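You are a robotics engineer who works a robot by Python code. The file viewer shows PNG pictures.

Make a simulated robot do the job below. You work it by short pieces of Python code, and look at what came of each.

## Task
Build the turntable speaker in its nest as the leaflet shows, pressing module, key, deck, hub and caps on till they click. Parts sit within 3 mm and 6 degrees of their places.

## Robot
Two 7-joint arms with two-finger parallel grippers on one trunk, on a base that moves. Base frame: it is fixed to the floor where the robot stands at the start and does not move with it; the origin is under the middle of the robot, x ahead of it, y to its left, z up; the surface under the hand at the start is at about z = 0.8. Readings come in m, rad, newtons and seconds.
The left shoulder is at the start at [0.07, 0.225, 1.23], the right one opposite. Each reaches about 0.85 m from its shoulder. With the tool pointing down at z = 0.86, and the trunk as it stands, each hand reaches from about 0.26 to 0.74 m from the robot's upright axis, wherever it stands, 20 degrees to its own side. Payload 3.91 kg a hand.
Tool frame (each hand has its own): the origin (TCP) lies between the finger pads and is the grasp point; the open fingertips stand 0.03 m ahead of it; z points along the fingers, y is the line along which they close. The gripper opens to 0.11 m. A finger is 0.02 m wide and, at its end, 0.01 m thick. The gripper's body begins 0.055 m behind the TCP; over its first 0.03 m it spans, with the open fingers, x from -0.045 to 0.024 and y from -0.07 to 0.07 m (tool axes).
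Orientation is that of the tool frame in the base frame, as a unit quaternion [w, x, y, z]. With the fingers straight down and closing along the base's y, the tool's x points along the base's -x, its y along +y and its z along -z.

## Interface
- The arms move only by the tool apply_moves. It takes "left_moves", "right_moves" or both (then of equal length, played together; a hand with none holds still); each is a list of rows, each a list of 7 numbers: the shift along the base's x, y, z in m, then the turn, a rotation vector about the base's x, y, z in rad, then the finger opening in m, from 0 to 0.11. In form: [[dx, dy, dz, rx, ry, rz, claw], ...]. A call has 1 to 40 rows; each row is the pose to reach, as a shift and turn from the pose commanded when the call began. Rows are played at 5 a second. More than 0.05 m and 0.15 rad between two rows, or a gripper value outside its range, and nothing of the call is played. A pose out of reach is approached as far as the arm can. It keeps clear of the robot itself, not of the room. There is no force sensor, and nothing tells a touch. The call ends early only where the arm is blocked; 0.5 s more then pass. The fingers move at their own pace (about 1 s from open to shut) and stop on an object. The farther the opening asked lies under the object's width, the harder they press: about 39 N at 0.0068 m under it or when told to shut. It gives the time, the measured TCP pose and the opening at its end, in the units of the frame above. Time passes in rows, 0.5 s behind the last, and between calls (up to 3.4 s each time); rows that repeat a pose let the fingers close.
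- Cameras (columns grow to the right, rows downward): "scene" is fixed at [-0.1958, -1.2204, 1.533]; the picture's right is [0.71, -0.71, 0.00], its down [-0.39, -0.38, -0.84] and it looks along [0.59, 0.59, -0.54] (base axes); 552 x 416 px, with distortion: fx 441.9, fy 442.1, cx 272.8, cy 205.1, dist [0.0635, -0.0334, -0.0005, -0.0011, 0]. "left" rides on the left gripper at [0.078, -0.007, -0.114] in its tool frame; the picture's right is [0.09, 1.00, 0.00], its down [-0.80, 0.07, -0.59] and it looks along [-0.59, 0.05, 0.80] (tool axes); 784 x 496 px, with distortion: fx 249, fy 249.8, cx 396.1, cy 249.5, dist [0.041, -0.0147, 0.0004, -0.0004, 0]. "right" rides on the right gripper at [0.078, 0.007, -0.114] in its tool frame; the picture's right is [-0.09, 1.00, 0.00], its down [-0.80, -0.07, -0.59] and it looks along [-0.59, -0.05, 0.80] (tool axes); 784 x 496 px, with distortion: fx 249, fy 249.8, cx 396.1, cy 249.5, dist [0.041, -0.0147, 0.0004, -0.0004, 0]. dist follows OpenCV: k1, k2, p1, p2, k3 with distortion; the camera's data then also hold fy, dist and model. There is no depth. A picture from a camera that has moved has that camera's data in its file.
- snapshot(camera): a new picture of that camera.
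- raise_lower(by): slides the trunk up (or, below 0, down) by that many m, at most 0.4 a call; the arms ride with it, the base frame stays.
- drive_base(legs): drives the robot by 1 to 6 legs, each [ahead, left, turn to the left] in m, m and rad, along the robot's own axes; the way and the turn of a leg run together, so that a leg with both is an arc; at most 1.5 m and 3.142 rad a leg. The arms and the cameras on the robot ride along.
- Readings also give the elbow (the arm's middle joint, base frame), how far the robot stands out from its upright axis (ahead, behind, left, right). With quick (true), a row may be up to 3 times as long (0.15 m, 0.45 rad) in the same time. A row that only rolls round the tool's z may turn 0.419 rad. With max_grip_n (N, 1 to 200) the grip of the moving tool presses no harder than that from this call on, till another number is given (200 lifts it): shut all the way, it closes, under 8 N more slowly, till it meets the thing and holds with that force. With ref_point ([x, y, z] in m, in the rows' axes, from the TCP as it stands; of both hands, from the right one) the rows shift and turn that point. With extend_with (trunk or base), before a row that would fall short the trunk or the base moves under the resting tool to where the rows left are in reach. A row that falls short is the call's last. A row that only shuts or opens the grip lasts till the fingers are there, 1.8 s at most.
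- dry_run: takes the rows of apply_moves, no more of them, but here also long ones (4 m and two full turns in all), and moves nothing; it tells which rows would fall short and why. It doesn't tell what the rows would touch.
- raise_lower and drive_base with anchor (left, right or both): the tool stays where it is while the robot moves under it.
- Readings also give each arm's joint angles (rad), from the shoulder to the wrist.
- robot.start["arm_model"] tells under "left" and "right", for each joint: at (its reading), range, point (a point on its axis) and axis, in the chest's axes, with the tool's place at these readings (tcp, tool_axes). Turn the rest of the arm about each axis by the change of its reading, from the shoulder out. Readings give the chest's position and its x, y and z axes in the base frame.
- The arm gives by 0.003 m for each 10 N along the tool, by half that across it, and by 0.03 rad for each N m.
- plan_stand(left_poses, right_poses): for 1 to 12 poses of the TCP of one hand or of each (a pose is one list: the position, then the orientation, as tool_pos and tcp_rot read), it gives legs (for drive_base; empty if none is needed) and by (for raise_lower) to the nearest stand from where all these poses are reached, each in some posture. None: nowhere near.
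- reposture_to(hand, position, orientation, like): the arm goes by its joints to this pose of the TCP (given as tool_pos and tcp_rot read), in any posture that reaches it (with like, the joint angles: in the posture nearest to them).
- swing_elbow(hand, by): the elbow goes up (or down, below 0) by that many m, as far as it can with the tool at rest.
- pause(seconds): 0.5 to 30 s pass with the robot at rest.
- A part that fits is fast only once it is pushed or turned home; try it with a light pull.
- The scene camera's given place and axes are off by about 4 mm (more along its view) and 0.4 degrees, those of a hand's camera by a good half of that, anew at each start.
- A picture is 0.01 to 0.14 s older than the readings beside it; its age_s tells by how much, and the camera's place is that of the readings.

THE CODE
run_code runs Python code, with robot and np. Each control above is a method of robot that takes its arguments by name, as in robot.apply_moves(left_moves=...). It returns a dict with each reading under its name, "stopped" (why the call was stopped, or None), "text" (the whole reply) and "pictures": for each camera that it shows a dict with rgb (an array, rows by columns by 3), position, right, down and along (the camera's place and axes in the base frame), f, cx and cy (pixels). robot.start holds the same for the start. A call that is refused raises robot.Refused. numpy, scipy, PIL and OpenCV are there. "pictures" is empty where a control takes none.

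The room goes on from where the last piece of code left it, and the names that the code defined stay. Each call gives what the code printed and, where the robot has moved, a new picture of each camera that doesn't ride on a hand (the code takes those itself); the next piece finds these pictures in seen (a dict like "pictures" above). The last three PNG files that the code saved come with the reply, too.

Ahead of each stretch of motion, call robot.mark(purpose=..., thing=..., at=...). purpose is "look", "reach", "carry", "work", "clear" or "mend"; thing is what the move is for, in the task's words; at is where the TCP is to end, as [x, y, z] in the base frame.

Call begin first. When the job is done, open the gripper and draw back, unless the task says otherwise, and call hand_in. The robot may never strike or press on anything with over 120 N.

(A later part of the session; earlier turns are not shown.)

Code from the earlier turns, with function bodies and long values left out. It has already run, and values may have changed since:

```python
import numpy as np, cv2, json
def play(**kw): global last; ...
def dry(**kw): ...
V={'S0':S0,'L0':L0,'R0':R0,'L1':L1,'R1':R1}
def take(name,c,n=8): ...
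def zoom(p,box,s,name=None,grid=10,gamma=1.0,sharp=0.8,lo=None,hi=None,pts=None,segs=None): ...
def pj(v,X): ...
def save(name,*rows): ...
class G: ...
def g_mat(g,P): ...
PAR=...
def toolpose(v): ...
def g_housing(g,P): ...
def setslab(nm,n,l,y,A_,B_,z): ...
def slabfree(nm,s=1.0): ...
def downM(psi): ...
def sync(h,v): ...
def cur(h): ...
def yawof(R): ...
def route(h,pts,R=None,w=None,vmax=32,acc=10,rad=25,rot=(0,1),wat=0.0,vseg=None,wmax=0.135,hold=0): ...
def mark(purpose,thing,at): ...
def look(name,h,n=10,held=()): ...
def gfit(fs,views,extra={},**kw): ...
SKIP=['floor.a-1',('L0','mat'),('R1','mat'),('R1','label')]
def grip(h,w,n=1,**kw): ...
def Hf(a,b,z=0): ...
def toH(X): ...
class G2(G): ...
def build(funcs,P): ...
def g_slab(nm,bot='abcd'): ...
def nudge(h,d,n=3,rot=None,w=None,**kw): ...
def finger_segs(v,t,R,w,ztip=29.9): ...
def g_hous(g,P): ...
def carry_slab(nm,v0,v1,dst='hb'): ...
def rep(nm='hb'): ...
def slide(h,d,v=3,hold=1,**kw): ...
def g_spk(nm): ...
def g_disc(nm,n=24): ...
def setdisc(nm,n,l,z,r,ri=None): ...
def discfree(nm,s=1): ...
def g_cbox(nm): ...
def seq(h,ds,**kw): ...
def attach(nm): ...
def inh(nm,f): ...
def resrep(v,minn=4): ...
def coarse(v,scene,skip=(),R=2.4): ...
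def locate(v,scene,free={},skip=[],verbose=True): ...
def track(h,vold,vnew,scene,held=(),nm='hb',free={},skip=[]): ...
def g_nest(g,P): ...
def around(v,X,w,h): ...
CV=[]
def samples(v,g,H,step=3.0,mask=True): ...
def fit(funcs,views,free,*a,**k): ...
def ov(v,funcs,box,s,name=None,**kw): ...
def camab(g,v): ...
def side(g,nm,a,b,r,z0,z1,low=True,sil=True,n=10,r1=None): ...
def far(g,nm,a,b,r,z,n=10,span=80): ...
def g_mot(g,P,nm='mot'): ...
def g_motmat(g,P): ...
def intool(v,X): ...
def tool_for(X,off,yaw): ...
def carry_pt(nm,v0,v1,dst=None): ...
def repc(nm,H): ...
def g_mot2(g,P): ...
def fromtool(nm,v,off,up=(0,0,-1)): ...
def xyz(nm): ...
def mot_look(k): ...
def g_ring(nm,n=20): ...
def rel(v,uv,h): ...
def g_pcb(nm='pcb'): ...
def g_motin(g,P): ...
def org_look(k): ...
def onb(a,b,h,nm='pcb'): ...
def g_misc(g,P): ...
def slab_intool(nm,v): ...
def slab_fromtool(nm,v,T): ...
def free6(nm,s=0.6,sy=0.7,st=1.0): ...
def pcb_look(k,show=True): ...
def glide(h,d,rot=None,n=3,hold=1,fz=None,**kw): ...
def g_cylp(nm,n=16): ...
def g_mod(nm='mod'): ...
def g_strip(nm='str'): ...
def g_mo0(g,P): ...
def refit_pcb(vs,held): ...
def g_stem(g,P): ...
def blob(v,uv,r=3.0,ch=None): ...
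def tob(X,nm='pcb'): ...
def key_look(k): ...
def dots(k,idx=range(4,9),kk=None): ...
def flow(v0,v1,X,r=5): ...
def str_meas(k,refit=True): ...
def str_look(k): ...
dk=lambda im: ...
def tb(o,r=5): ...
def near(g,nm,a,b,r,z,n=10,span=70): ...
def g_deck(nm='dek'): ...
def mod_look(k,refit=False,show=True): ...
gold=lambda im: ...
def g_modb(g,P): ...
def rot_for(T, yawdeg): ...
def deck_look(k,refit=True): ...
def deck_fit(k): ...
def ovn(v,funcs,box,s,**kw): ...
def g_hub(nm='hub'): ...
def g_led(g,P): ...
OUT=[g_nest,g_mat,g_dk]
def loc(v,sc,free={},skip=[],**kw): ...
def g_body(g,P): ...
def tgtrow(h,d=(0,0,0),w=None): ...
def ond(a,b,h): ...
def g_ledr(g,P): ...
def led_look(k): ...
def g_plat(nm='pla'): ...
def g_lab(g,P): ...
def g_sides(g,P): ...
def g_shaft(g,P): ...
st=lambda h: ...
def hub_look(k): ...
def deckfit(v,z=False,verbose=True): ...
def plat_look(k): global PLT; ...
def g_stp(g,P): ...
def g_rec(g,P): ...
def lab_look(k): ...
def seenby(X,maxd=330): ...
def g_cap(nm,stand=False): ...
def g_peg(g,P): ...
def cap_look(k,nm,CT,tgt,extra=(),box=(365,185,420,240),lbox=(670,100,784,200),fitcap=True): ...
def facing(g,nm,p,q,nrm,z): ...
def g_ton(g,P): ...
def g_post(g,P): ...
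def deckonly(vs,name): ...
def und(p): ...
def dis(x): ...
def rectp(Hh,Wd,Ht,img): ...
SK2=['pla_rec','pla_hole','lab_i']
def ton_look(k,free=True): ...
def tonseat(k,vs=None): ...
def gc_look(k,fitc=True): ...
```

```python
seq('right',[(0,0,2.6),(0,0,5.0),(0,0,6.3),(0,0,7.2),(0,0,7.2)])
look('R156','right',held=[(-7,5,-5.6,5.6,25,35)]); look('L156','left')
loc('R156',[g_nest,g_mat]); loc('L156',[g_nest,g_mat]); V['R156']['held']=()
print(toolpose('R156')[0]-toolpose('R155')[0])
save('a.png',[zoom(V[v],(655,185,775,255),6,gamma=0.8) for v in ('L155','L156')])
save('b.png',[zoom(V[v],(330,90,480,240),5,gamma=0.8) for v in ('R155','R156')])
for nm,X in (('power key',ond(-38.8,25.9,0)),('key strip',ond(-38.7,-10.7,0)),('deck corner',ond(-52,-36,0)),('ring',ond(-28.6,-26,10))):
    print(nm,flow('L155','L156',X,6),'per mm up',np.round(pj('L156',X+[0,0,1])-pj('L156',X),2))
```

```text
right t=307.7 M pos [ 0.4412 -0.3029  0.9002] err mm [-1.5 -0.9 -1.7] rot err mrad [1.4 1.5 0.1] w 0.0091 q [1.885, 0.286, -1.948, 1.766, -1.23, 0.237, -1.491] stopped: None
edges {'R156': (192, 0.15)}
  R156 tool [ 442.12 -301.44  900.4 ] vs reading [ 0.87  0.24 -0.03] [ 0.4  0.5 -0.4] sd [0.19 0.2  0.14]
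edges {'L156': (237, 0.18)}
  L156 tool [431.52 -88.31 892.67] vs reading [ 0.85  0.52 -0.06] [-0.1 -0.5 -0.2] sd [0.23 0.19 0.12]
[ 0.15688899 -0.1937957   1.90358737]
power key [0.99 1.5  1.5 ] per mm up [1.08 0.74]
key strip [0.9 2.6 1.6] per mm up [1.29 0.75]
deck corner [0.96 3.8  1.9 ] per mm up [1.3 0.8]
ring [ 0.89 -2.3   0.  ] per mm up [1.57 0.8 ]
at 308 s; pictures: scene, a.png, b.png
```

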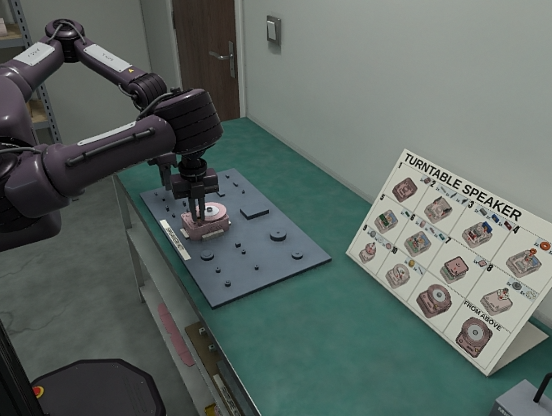

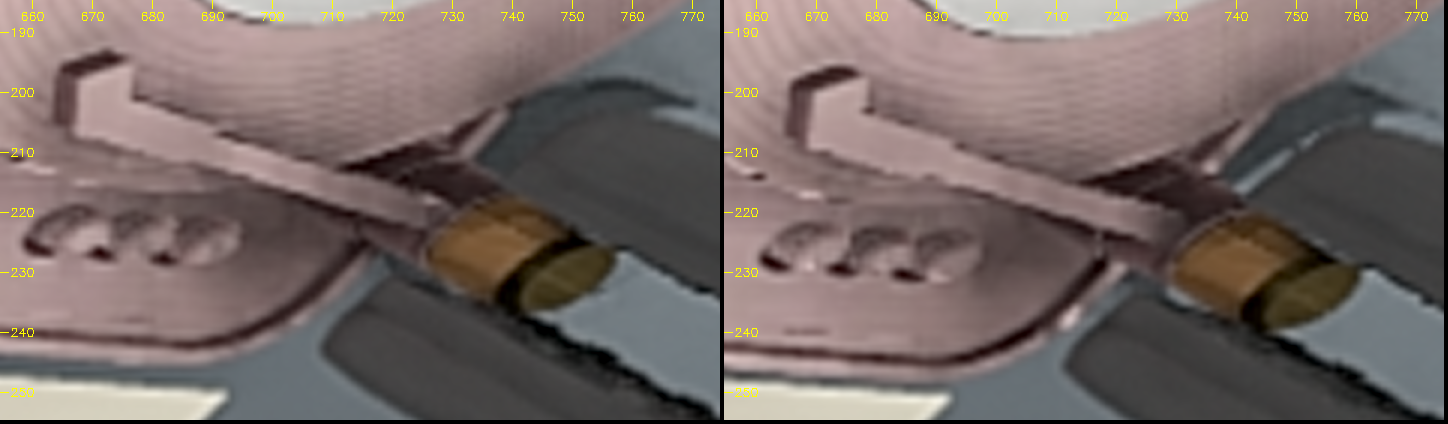

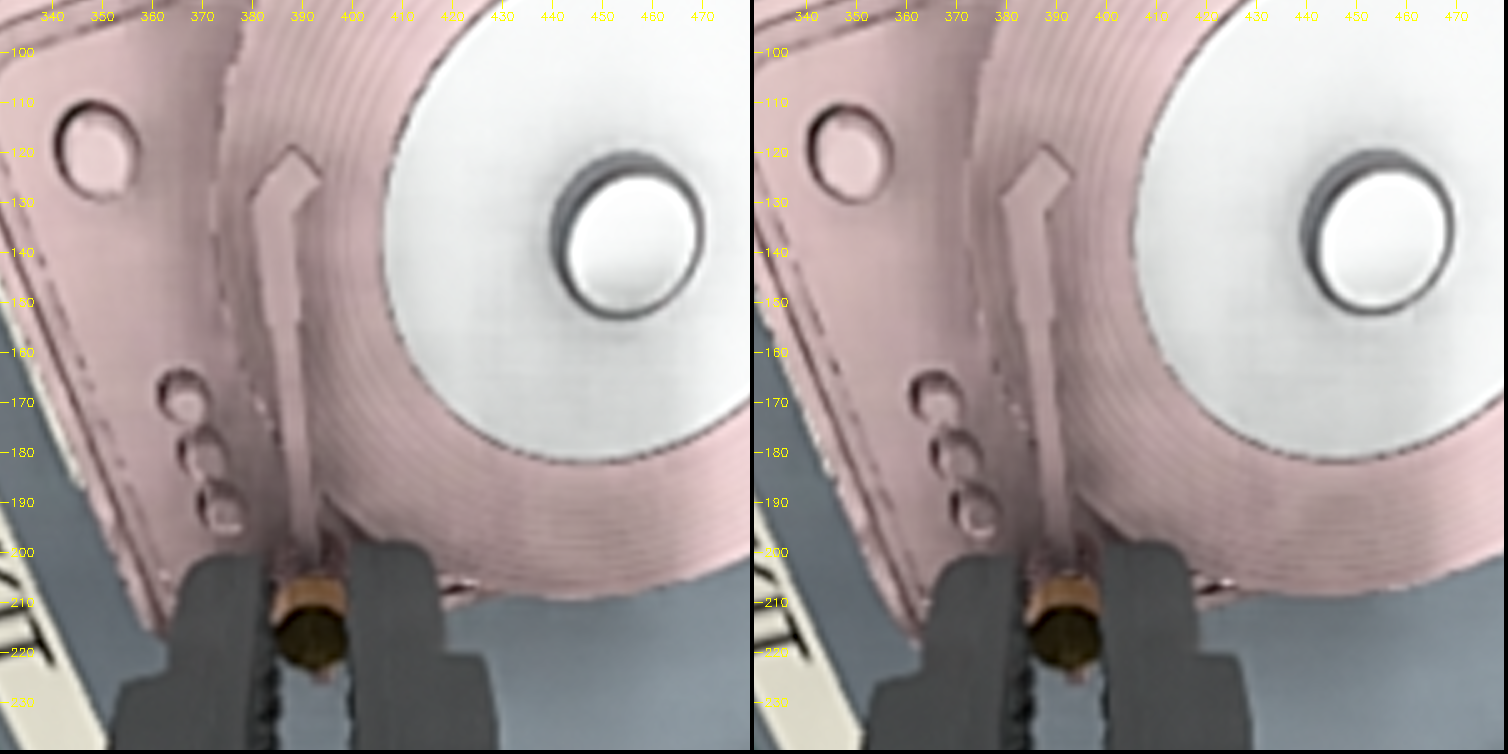

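```python
mark('clear','gold cap',(442.7,-302,930))
seq('right',[(0,0,-1.4),(0,0,-2.8),(0,0,-2.8)])
grip('right',26)
look('R157','right'); look('L157','left'); loc('R157',[g_nest,g_mat]); loc('L157',[g_nest,g_mat])
vs=['R157','L157']
fit(OUT+[g_plat(),g_lab],vs,{'dek_n':1.5,'dek_l':1.5,'dek_y':1,'dek_z':1,'dek_ta':1,'dek_tb':1,'pla_n':1.5,'pla_l':1.5,'pla_z':1,'pla_ta':1,'pla_tb':1,'lab_n':1.5,'lab_l':1.5,'lab_z':1},skip=SKIP+SK2+['dek_post'],rngs=(2,1.3,1,0.9))
fit([g_ton],vs,{'ton_n':0.7,'ton_l':0.7,'ton_z':0.5,'ton_y':4,'ton_ta':2.5},pose_free=[],rngs=(2.5,1.8,1.2,1),skip=['ton_shb','ton_rs','ton_sq','ton_ring',('L157','ton_t')],thr=3)
X=ond(16.4,3.95,17.4); PAR.update({'sc_n':X[0],'sc_l':X[1],'sc_z':X[2],'sc_ta':0,'sc_tb':0})
X=ond(-28.6,-30.3,22.4); PAR.update({'gc_n':X[0],'gc_l':X[1],'gc_z':X[2],'gc_ta':0,'gc_tb':0})
fit([g_cap('sc'),g_cap('gc')],vs,{k:1 for k in('sc_n','sc_l','sc_z','gc_n','gc_l','gc_z')},pose_free=[],rngs=(1.5,1.2,1),occl=False,thr=2,skip=[('L157','sc')])
for nm in ('pla','lab','sc','ton','gc'): print(nm,np.round(tob(xyz(nm),'dek'),2))
print('arm angle',PAR['ton_y']-PAR['dek_y'])
CV[:]=['R157']; save('a.png',[ov('R157',OUT+[g_plat(),g_lab,g_ton,g_cap('sc'),g_cap('gc')],(300,10,580,260),4,gamma=0.9)])
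save('b.png',[zoom(V['L157'],(600,10,784,270),4,gamma=0.9)])
```

```text
right t=308.4 M pos [ 0.4408 -0.3033  0.8988] err mm [-1.9 -1.3 -0.3] rot err mrad [ 2.7  2.9 -2.7] w 0.0091 q [1.88, 0.286, -1.951, 1.763, -1.227, 0.236, -1.492] stopped: None
right t=309.3 M pos [ 0.4421 -0.3017  0.8989] err mm [-0.6  0.4 -0.2] rot err mrad [-4.2 -1.6 -1. ] w 0.0264 q [1.881, 0.281, -1.951, 1.765, -1.23, 0.23, -1.487] stopped: None
edges {'R157': (192, 0.15)}
  R157 tool [ 442.46 -301.52  898.56] vs reading [ 0.41 -0.35 -0.29] [ 0.   0.8 -0.6] sd [0.18 0.2  0.13]
edges {'L157': (231, 0.2)}
  L157 tool [431.41 -88.55 892.48] vs reading [ 0.95  0.47 -0.06] [ 0.1  0.1 -0.2] sd [0.23 0.19 0.12]
edges {'R157': (320, 0.27), 'L157': (355, 0.21)}
dek_n=469.81(0.07)  dek_l=-272.12(0.07)  dek_y=0.35(0.08)  dek_z=850.11(0.10)  dek_ta=-0.06(0.11)  dek_tb=-0.57(0.10)  pla_n=486.20(0.08)  pla_l=-268.76(0.08)  pla_z=858.44(0.10)  pla_ta=0.00(0.14)  pla_tb=-0.22(0.11)  lab_n=486.19(0.08)  lab_l=-268.00(0.10)  lab_z=860.30(0.13)
  R157 tool [ 442.36 -301.51  898.31] vs reading [ 0.3  -0.34 -0.54] [ 0.1  0.1 -0.1] sd [0.15 0.18 0.11]
  L157 tool [431.4  -88.47 892.48] vs reading [ 0.94  0.56 -0.05] [-0.4  0.  -0.2] sd [0.21 0.17 0.12]
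edges {'R157': (48, 0.48), 'L157': (33, 0.36)}
ton_n=441.21(0.10)  ton_l=-303.19(0.14)  ton_z=863.92(0.45)  ton_y=79.92(0.16)  ton_ta=-1.28(0.55)
edges {'R157': (73, 0.32), 'L157': (43, 0.11)}
sc_n=486.50(0.10)  sc_l=-268.75(0.16)  sc_z=866.54(0.61)  gc_n=441.18(0.06)  gc_l=-303.06(0.10)  gc_z=872.47(0.09)
pla [16.41  3.26  8.33]
lab [16.41  4.02 10.19]
sc [16.71  3.27 16.43]
ton [-28.79 -30.9   13.81]
gc [-28.82 -30.77  22.36]
arm angle 79.56909017091476
at 309 s; pictures: scene, a.png, b.png
```

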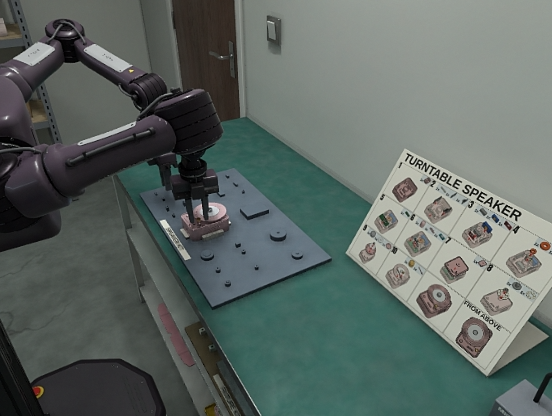

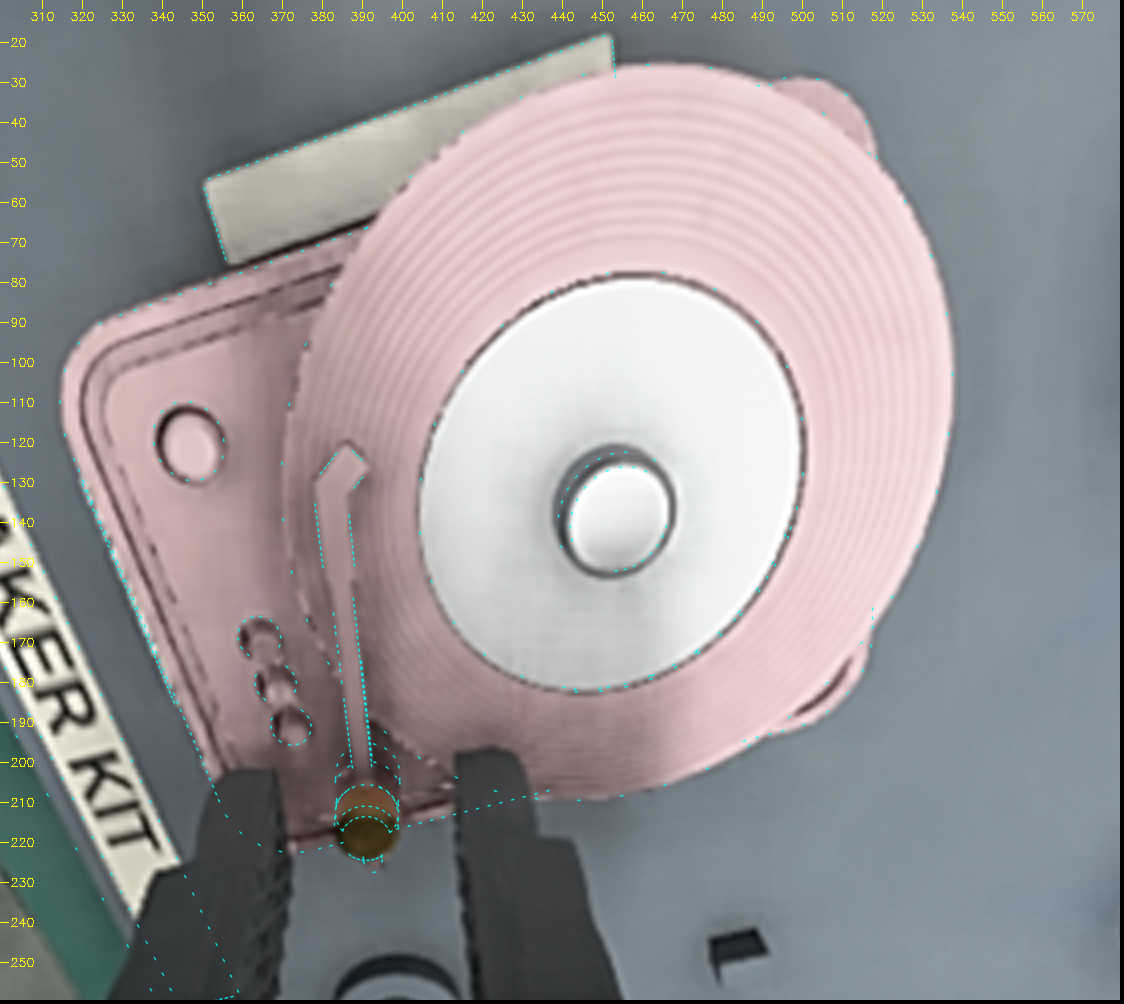

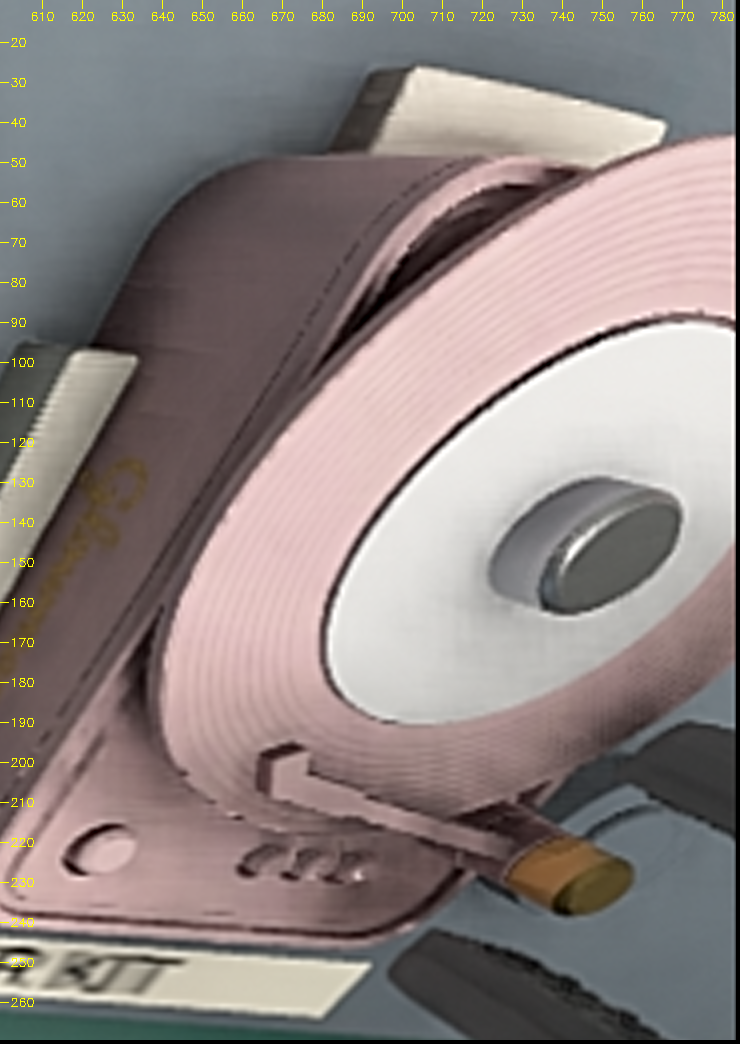

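```python
pr=cur('right')[0]; pl=cur('left')[0]
mark('clear','turntable speaker',(430,-420,965))
rr_=route('right',[(pr[0],pr[1],935),(430,-420,965)],None,rad=[18],vseg=[14,32],w=90,wat=0.3)
rl=route('left',[(pl[0],pl[1],925),(425,-75,955)],None,rad=[14],vseg=[12,14],w=90,wat=0.3)
dry(left=rl+[rl[-1]]*(max(0,len(rr_)-len(rl))),right=rr_+[rr_[-1]]*(max(0,len(rl)-len(rr_))))
play(left=rl,right=rr_)
look('R158','right'); look('L158','left'); S=take('S158','scene',10)
save('a.png',[zoom(V['L158'],(0,0,784,300),2,grid=100)])
save('b.png',[zoom(V['R158'],(0,0,784,300),2,grid=100)])
save('c.png',[zoom(V['S158'],(130,150,345,315),4,grid=50),zoom(V['S0'],(130,150,345,315),4,grid=50)])
```

```text
every row is in reach
left t=311.5 M pos [ 0.4248 -0.076   0.9547] err mm [-0.2 -1.  -0.3] rot err mrad [-4.5  3.4 -6.8] w 0.0906 q [2.143, 0.794, -2.093, 2.042, -1.306, 0.305, -0.398] stopped: None
right t=311.5 M pos [ 0.4319 -0.4195  0.9656] err mm [1.9 0.5 0.6] rot err mrad [ 0.  -0.   0.1] w 0.0894 q [2.166, 0.641, -2.075, 2.016, -1.253, 0.367, -1.642] stopped: None
at 312 s; pictures: scene, a.png, b.png, c.png
```

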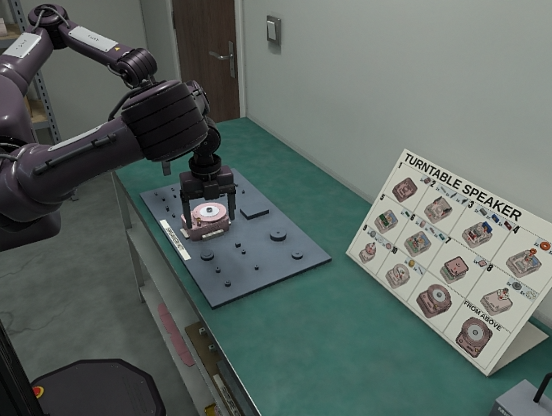

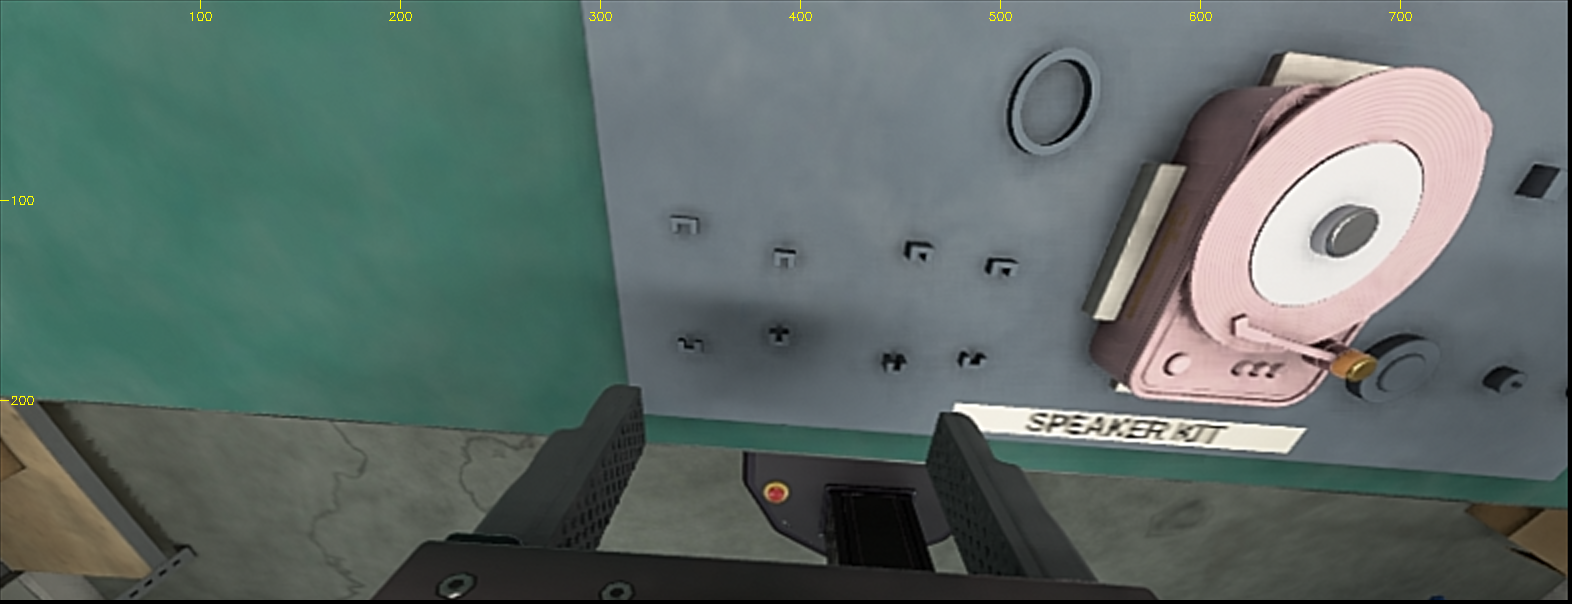

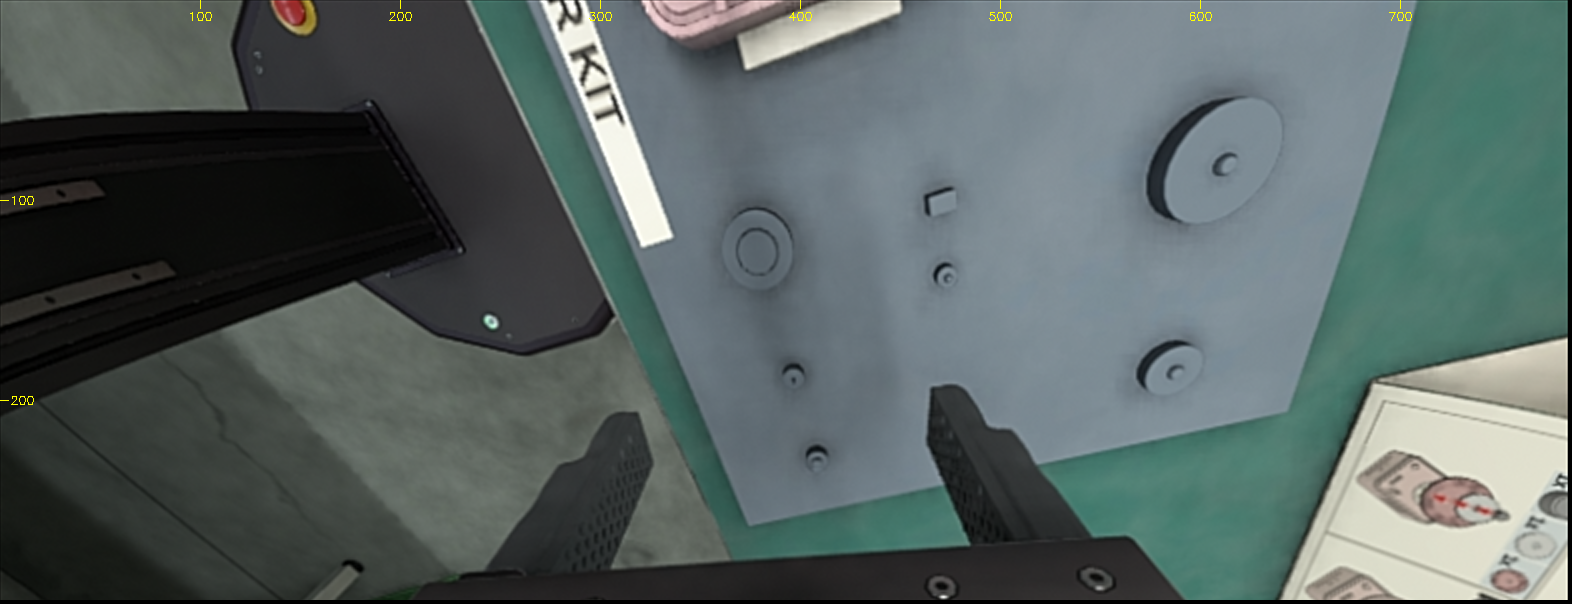

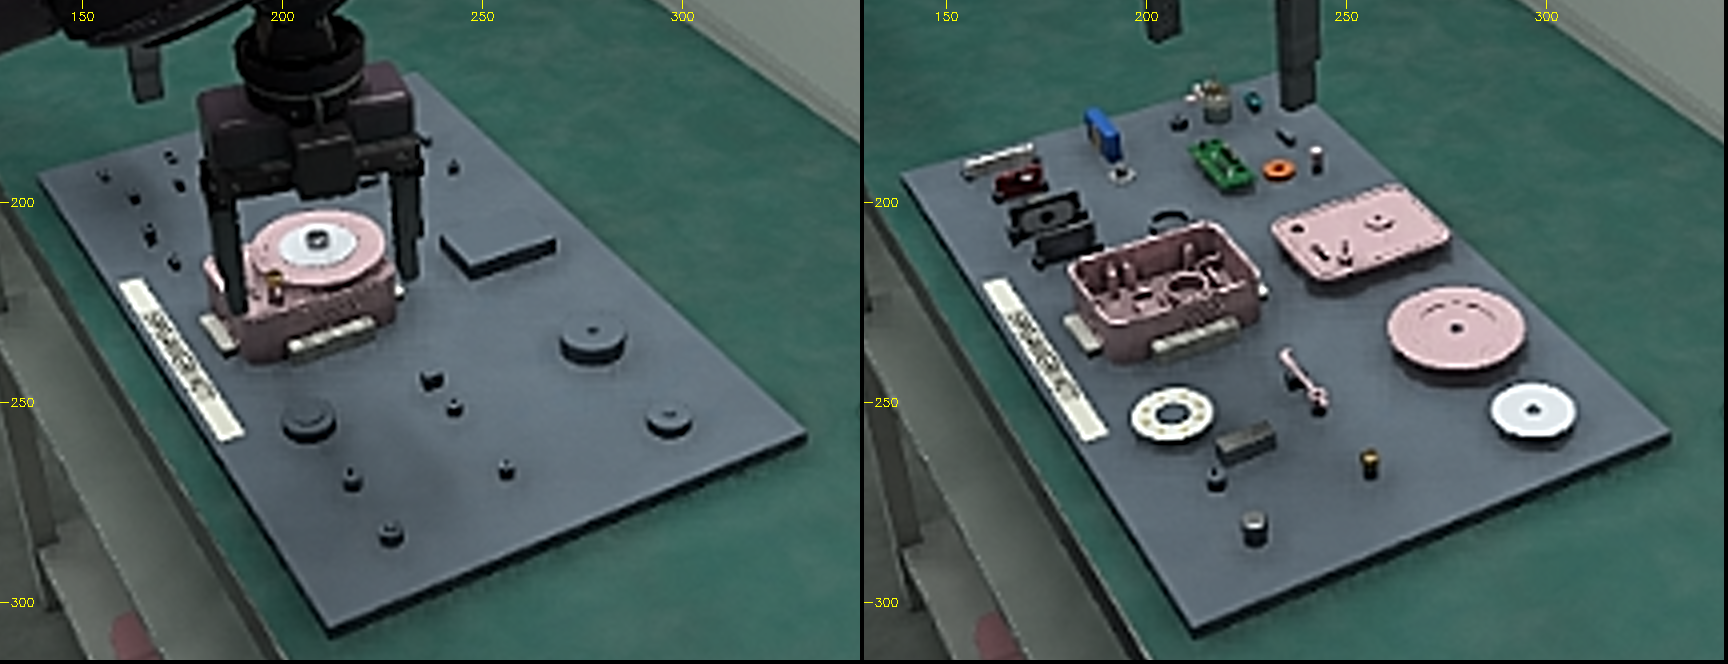

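```python
loc('L158',[g_nest,g_mat])
fit([g_ton],['L158'],{'ton_n':0.3,'ton_l':0.3,'ton_y':4},pose_free=[],rngs=(2,1.5,1),skip=['ton_shb','ton_rs','ton_sq','ton_ring','ton_t'],thr=3)
print('arm angle',round(PAR['ton_y']-PAR['dek_y'],1))
CV[:]=['L158']
save('a.png',[ov('L158',OUT+[g_plat(),g_lab,g_ton,g_cap('gc')],(530,15,760,215),5,gamma=0.9)])
save('b.png',[zoom(V['S158'],(0,0,552,416),1.5,grid=100),zoom(V['S0'],(0,0,552,416),1.5,grid=100)])
```

```text
edges {'L158': (214, 0.18)}
  L158 tool [426.44 -76.84 954.3 ] vs reading [ 1.11 -0.65 -0.17] [ 0.4 -1.   0.9] sd [0.3  0.23 0.18]
edges {'L158': (29, 0.53)}
ton_n=441.20(0.15)  ton_l=-303.11(0.20)  ton_y=80.16(0.29)
arm angle 79.8
at 312 s; pictures: a.png, b.png
```

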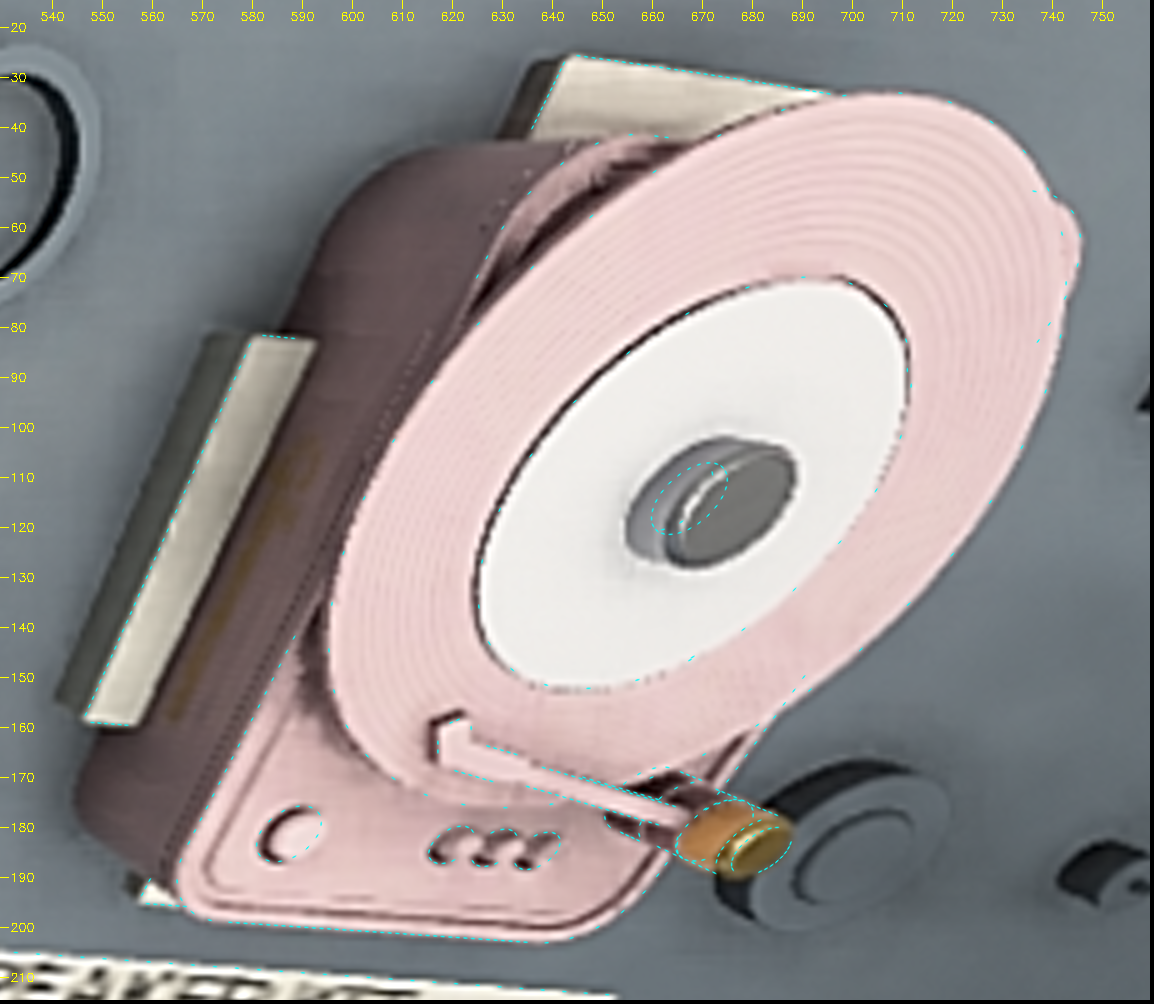

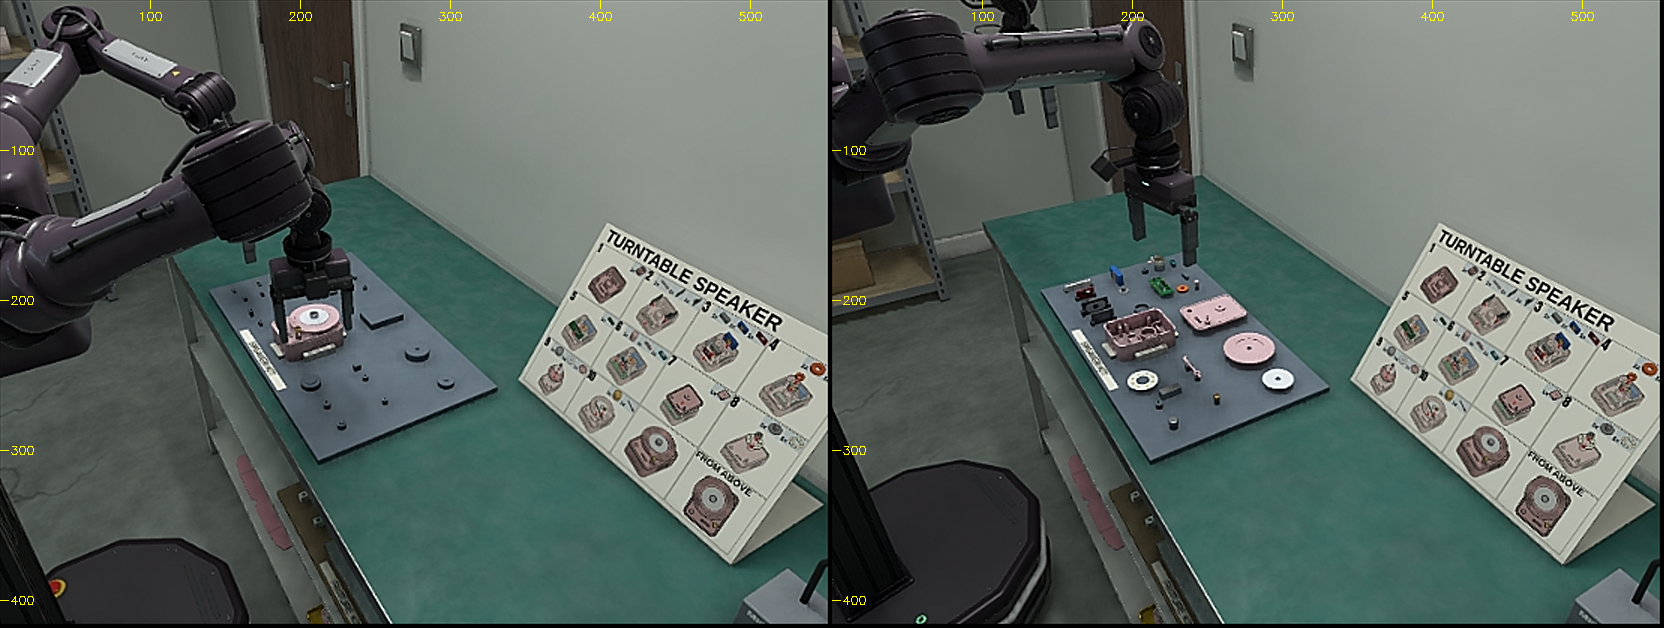

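Request:
hand_in()

```text
Handed in.
```

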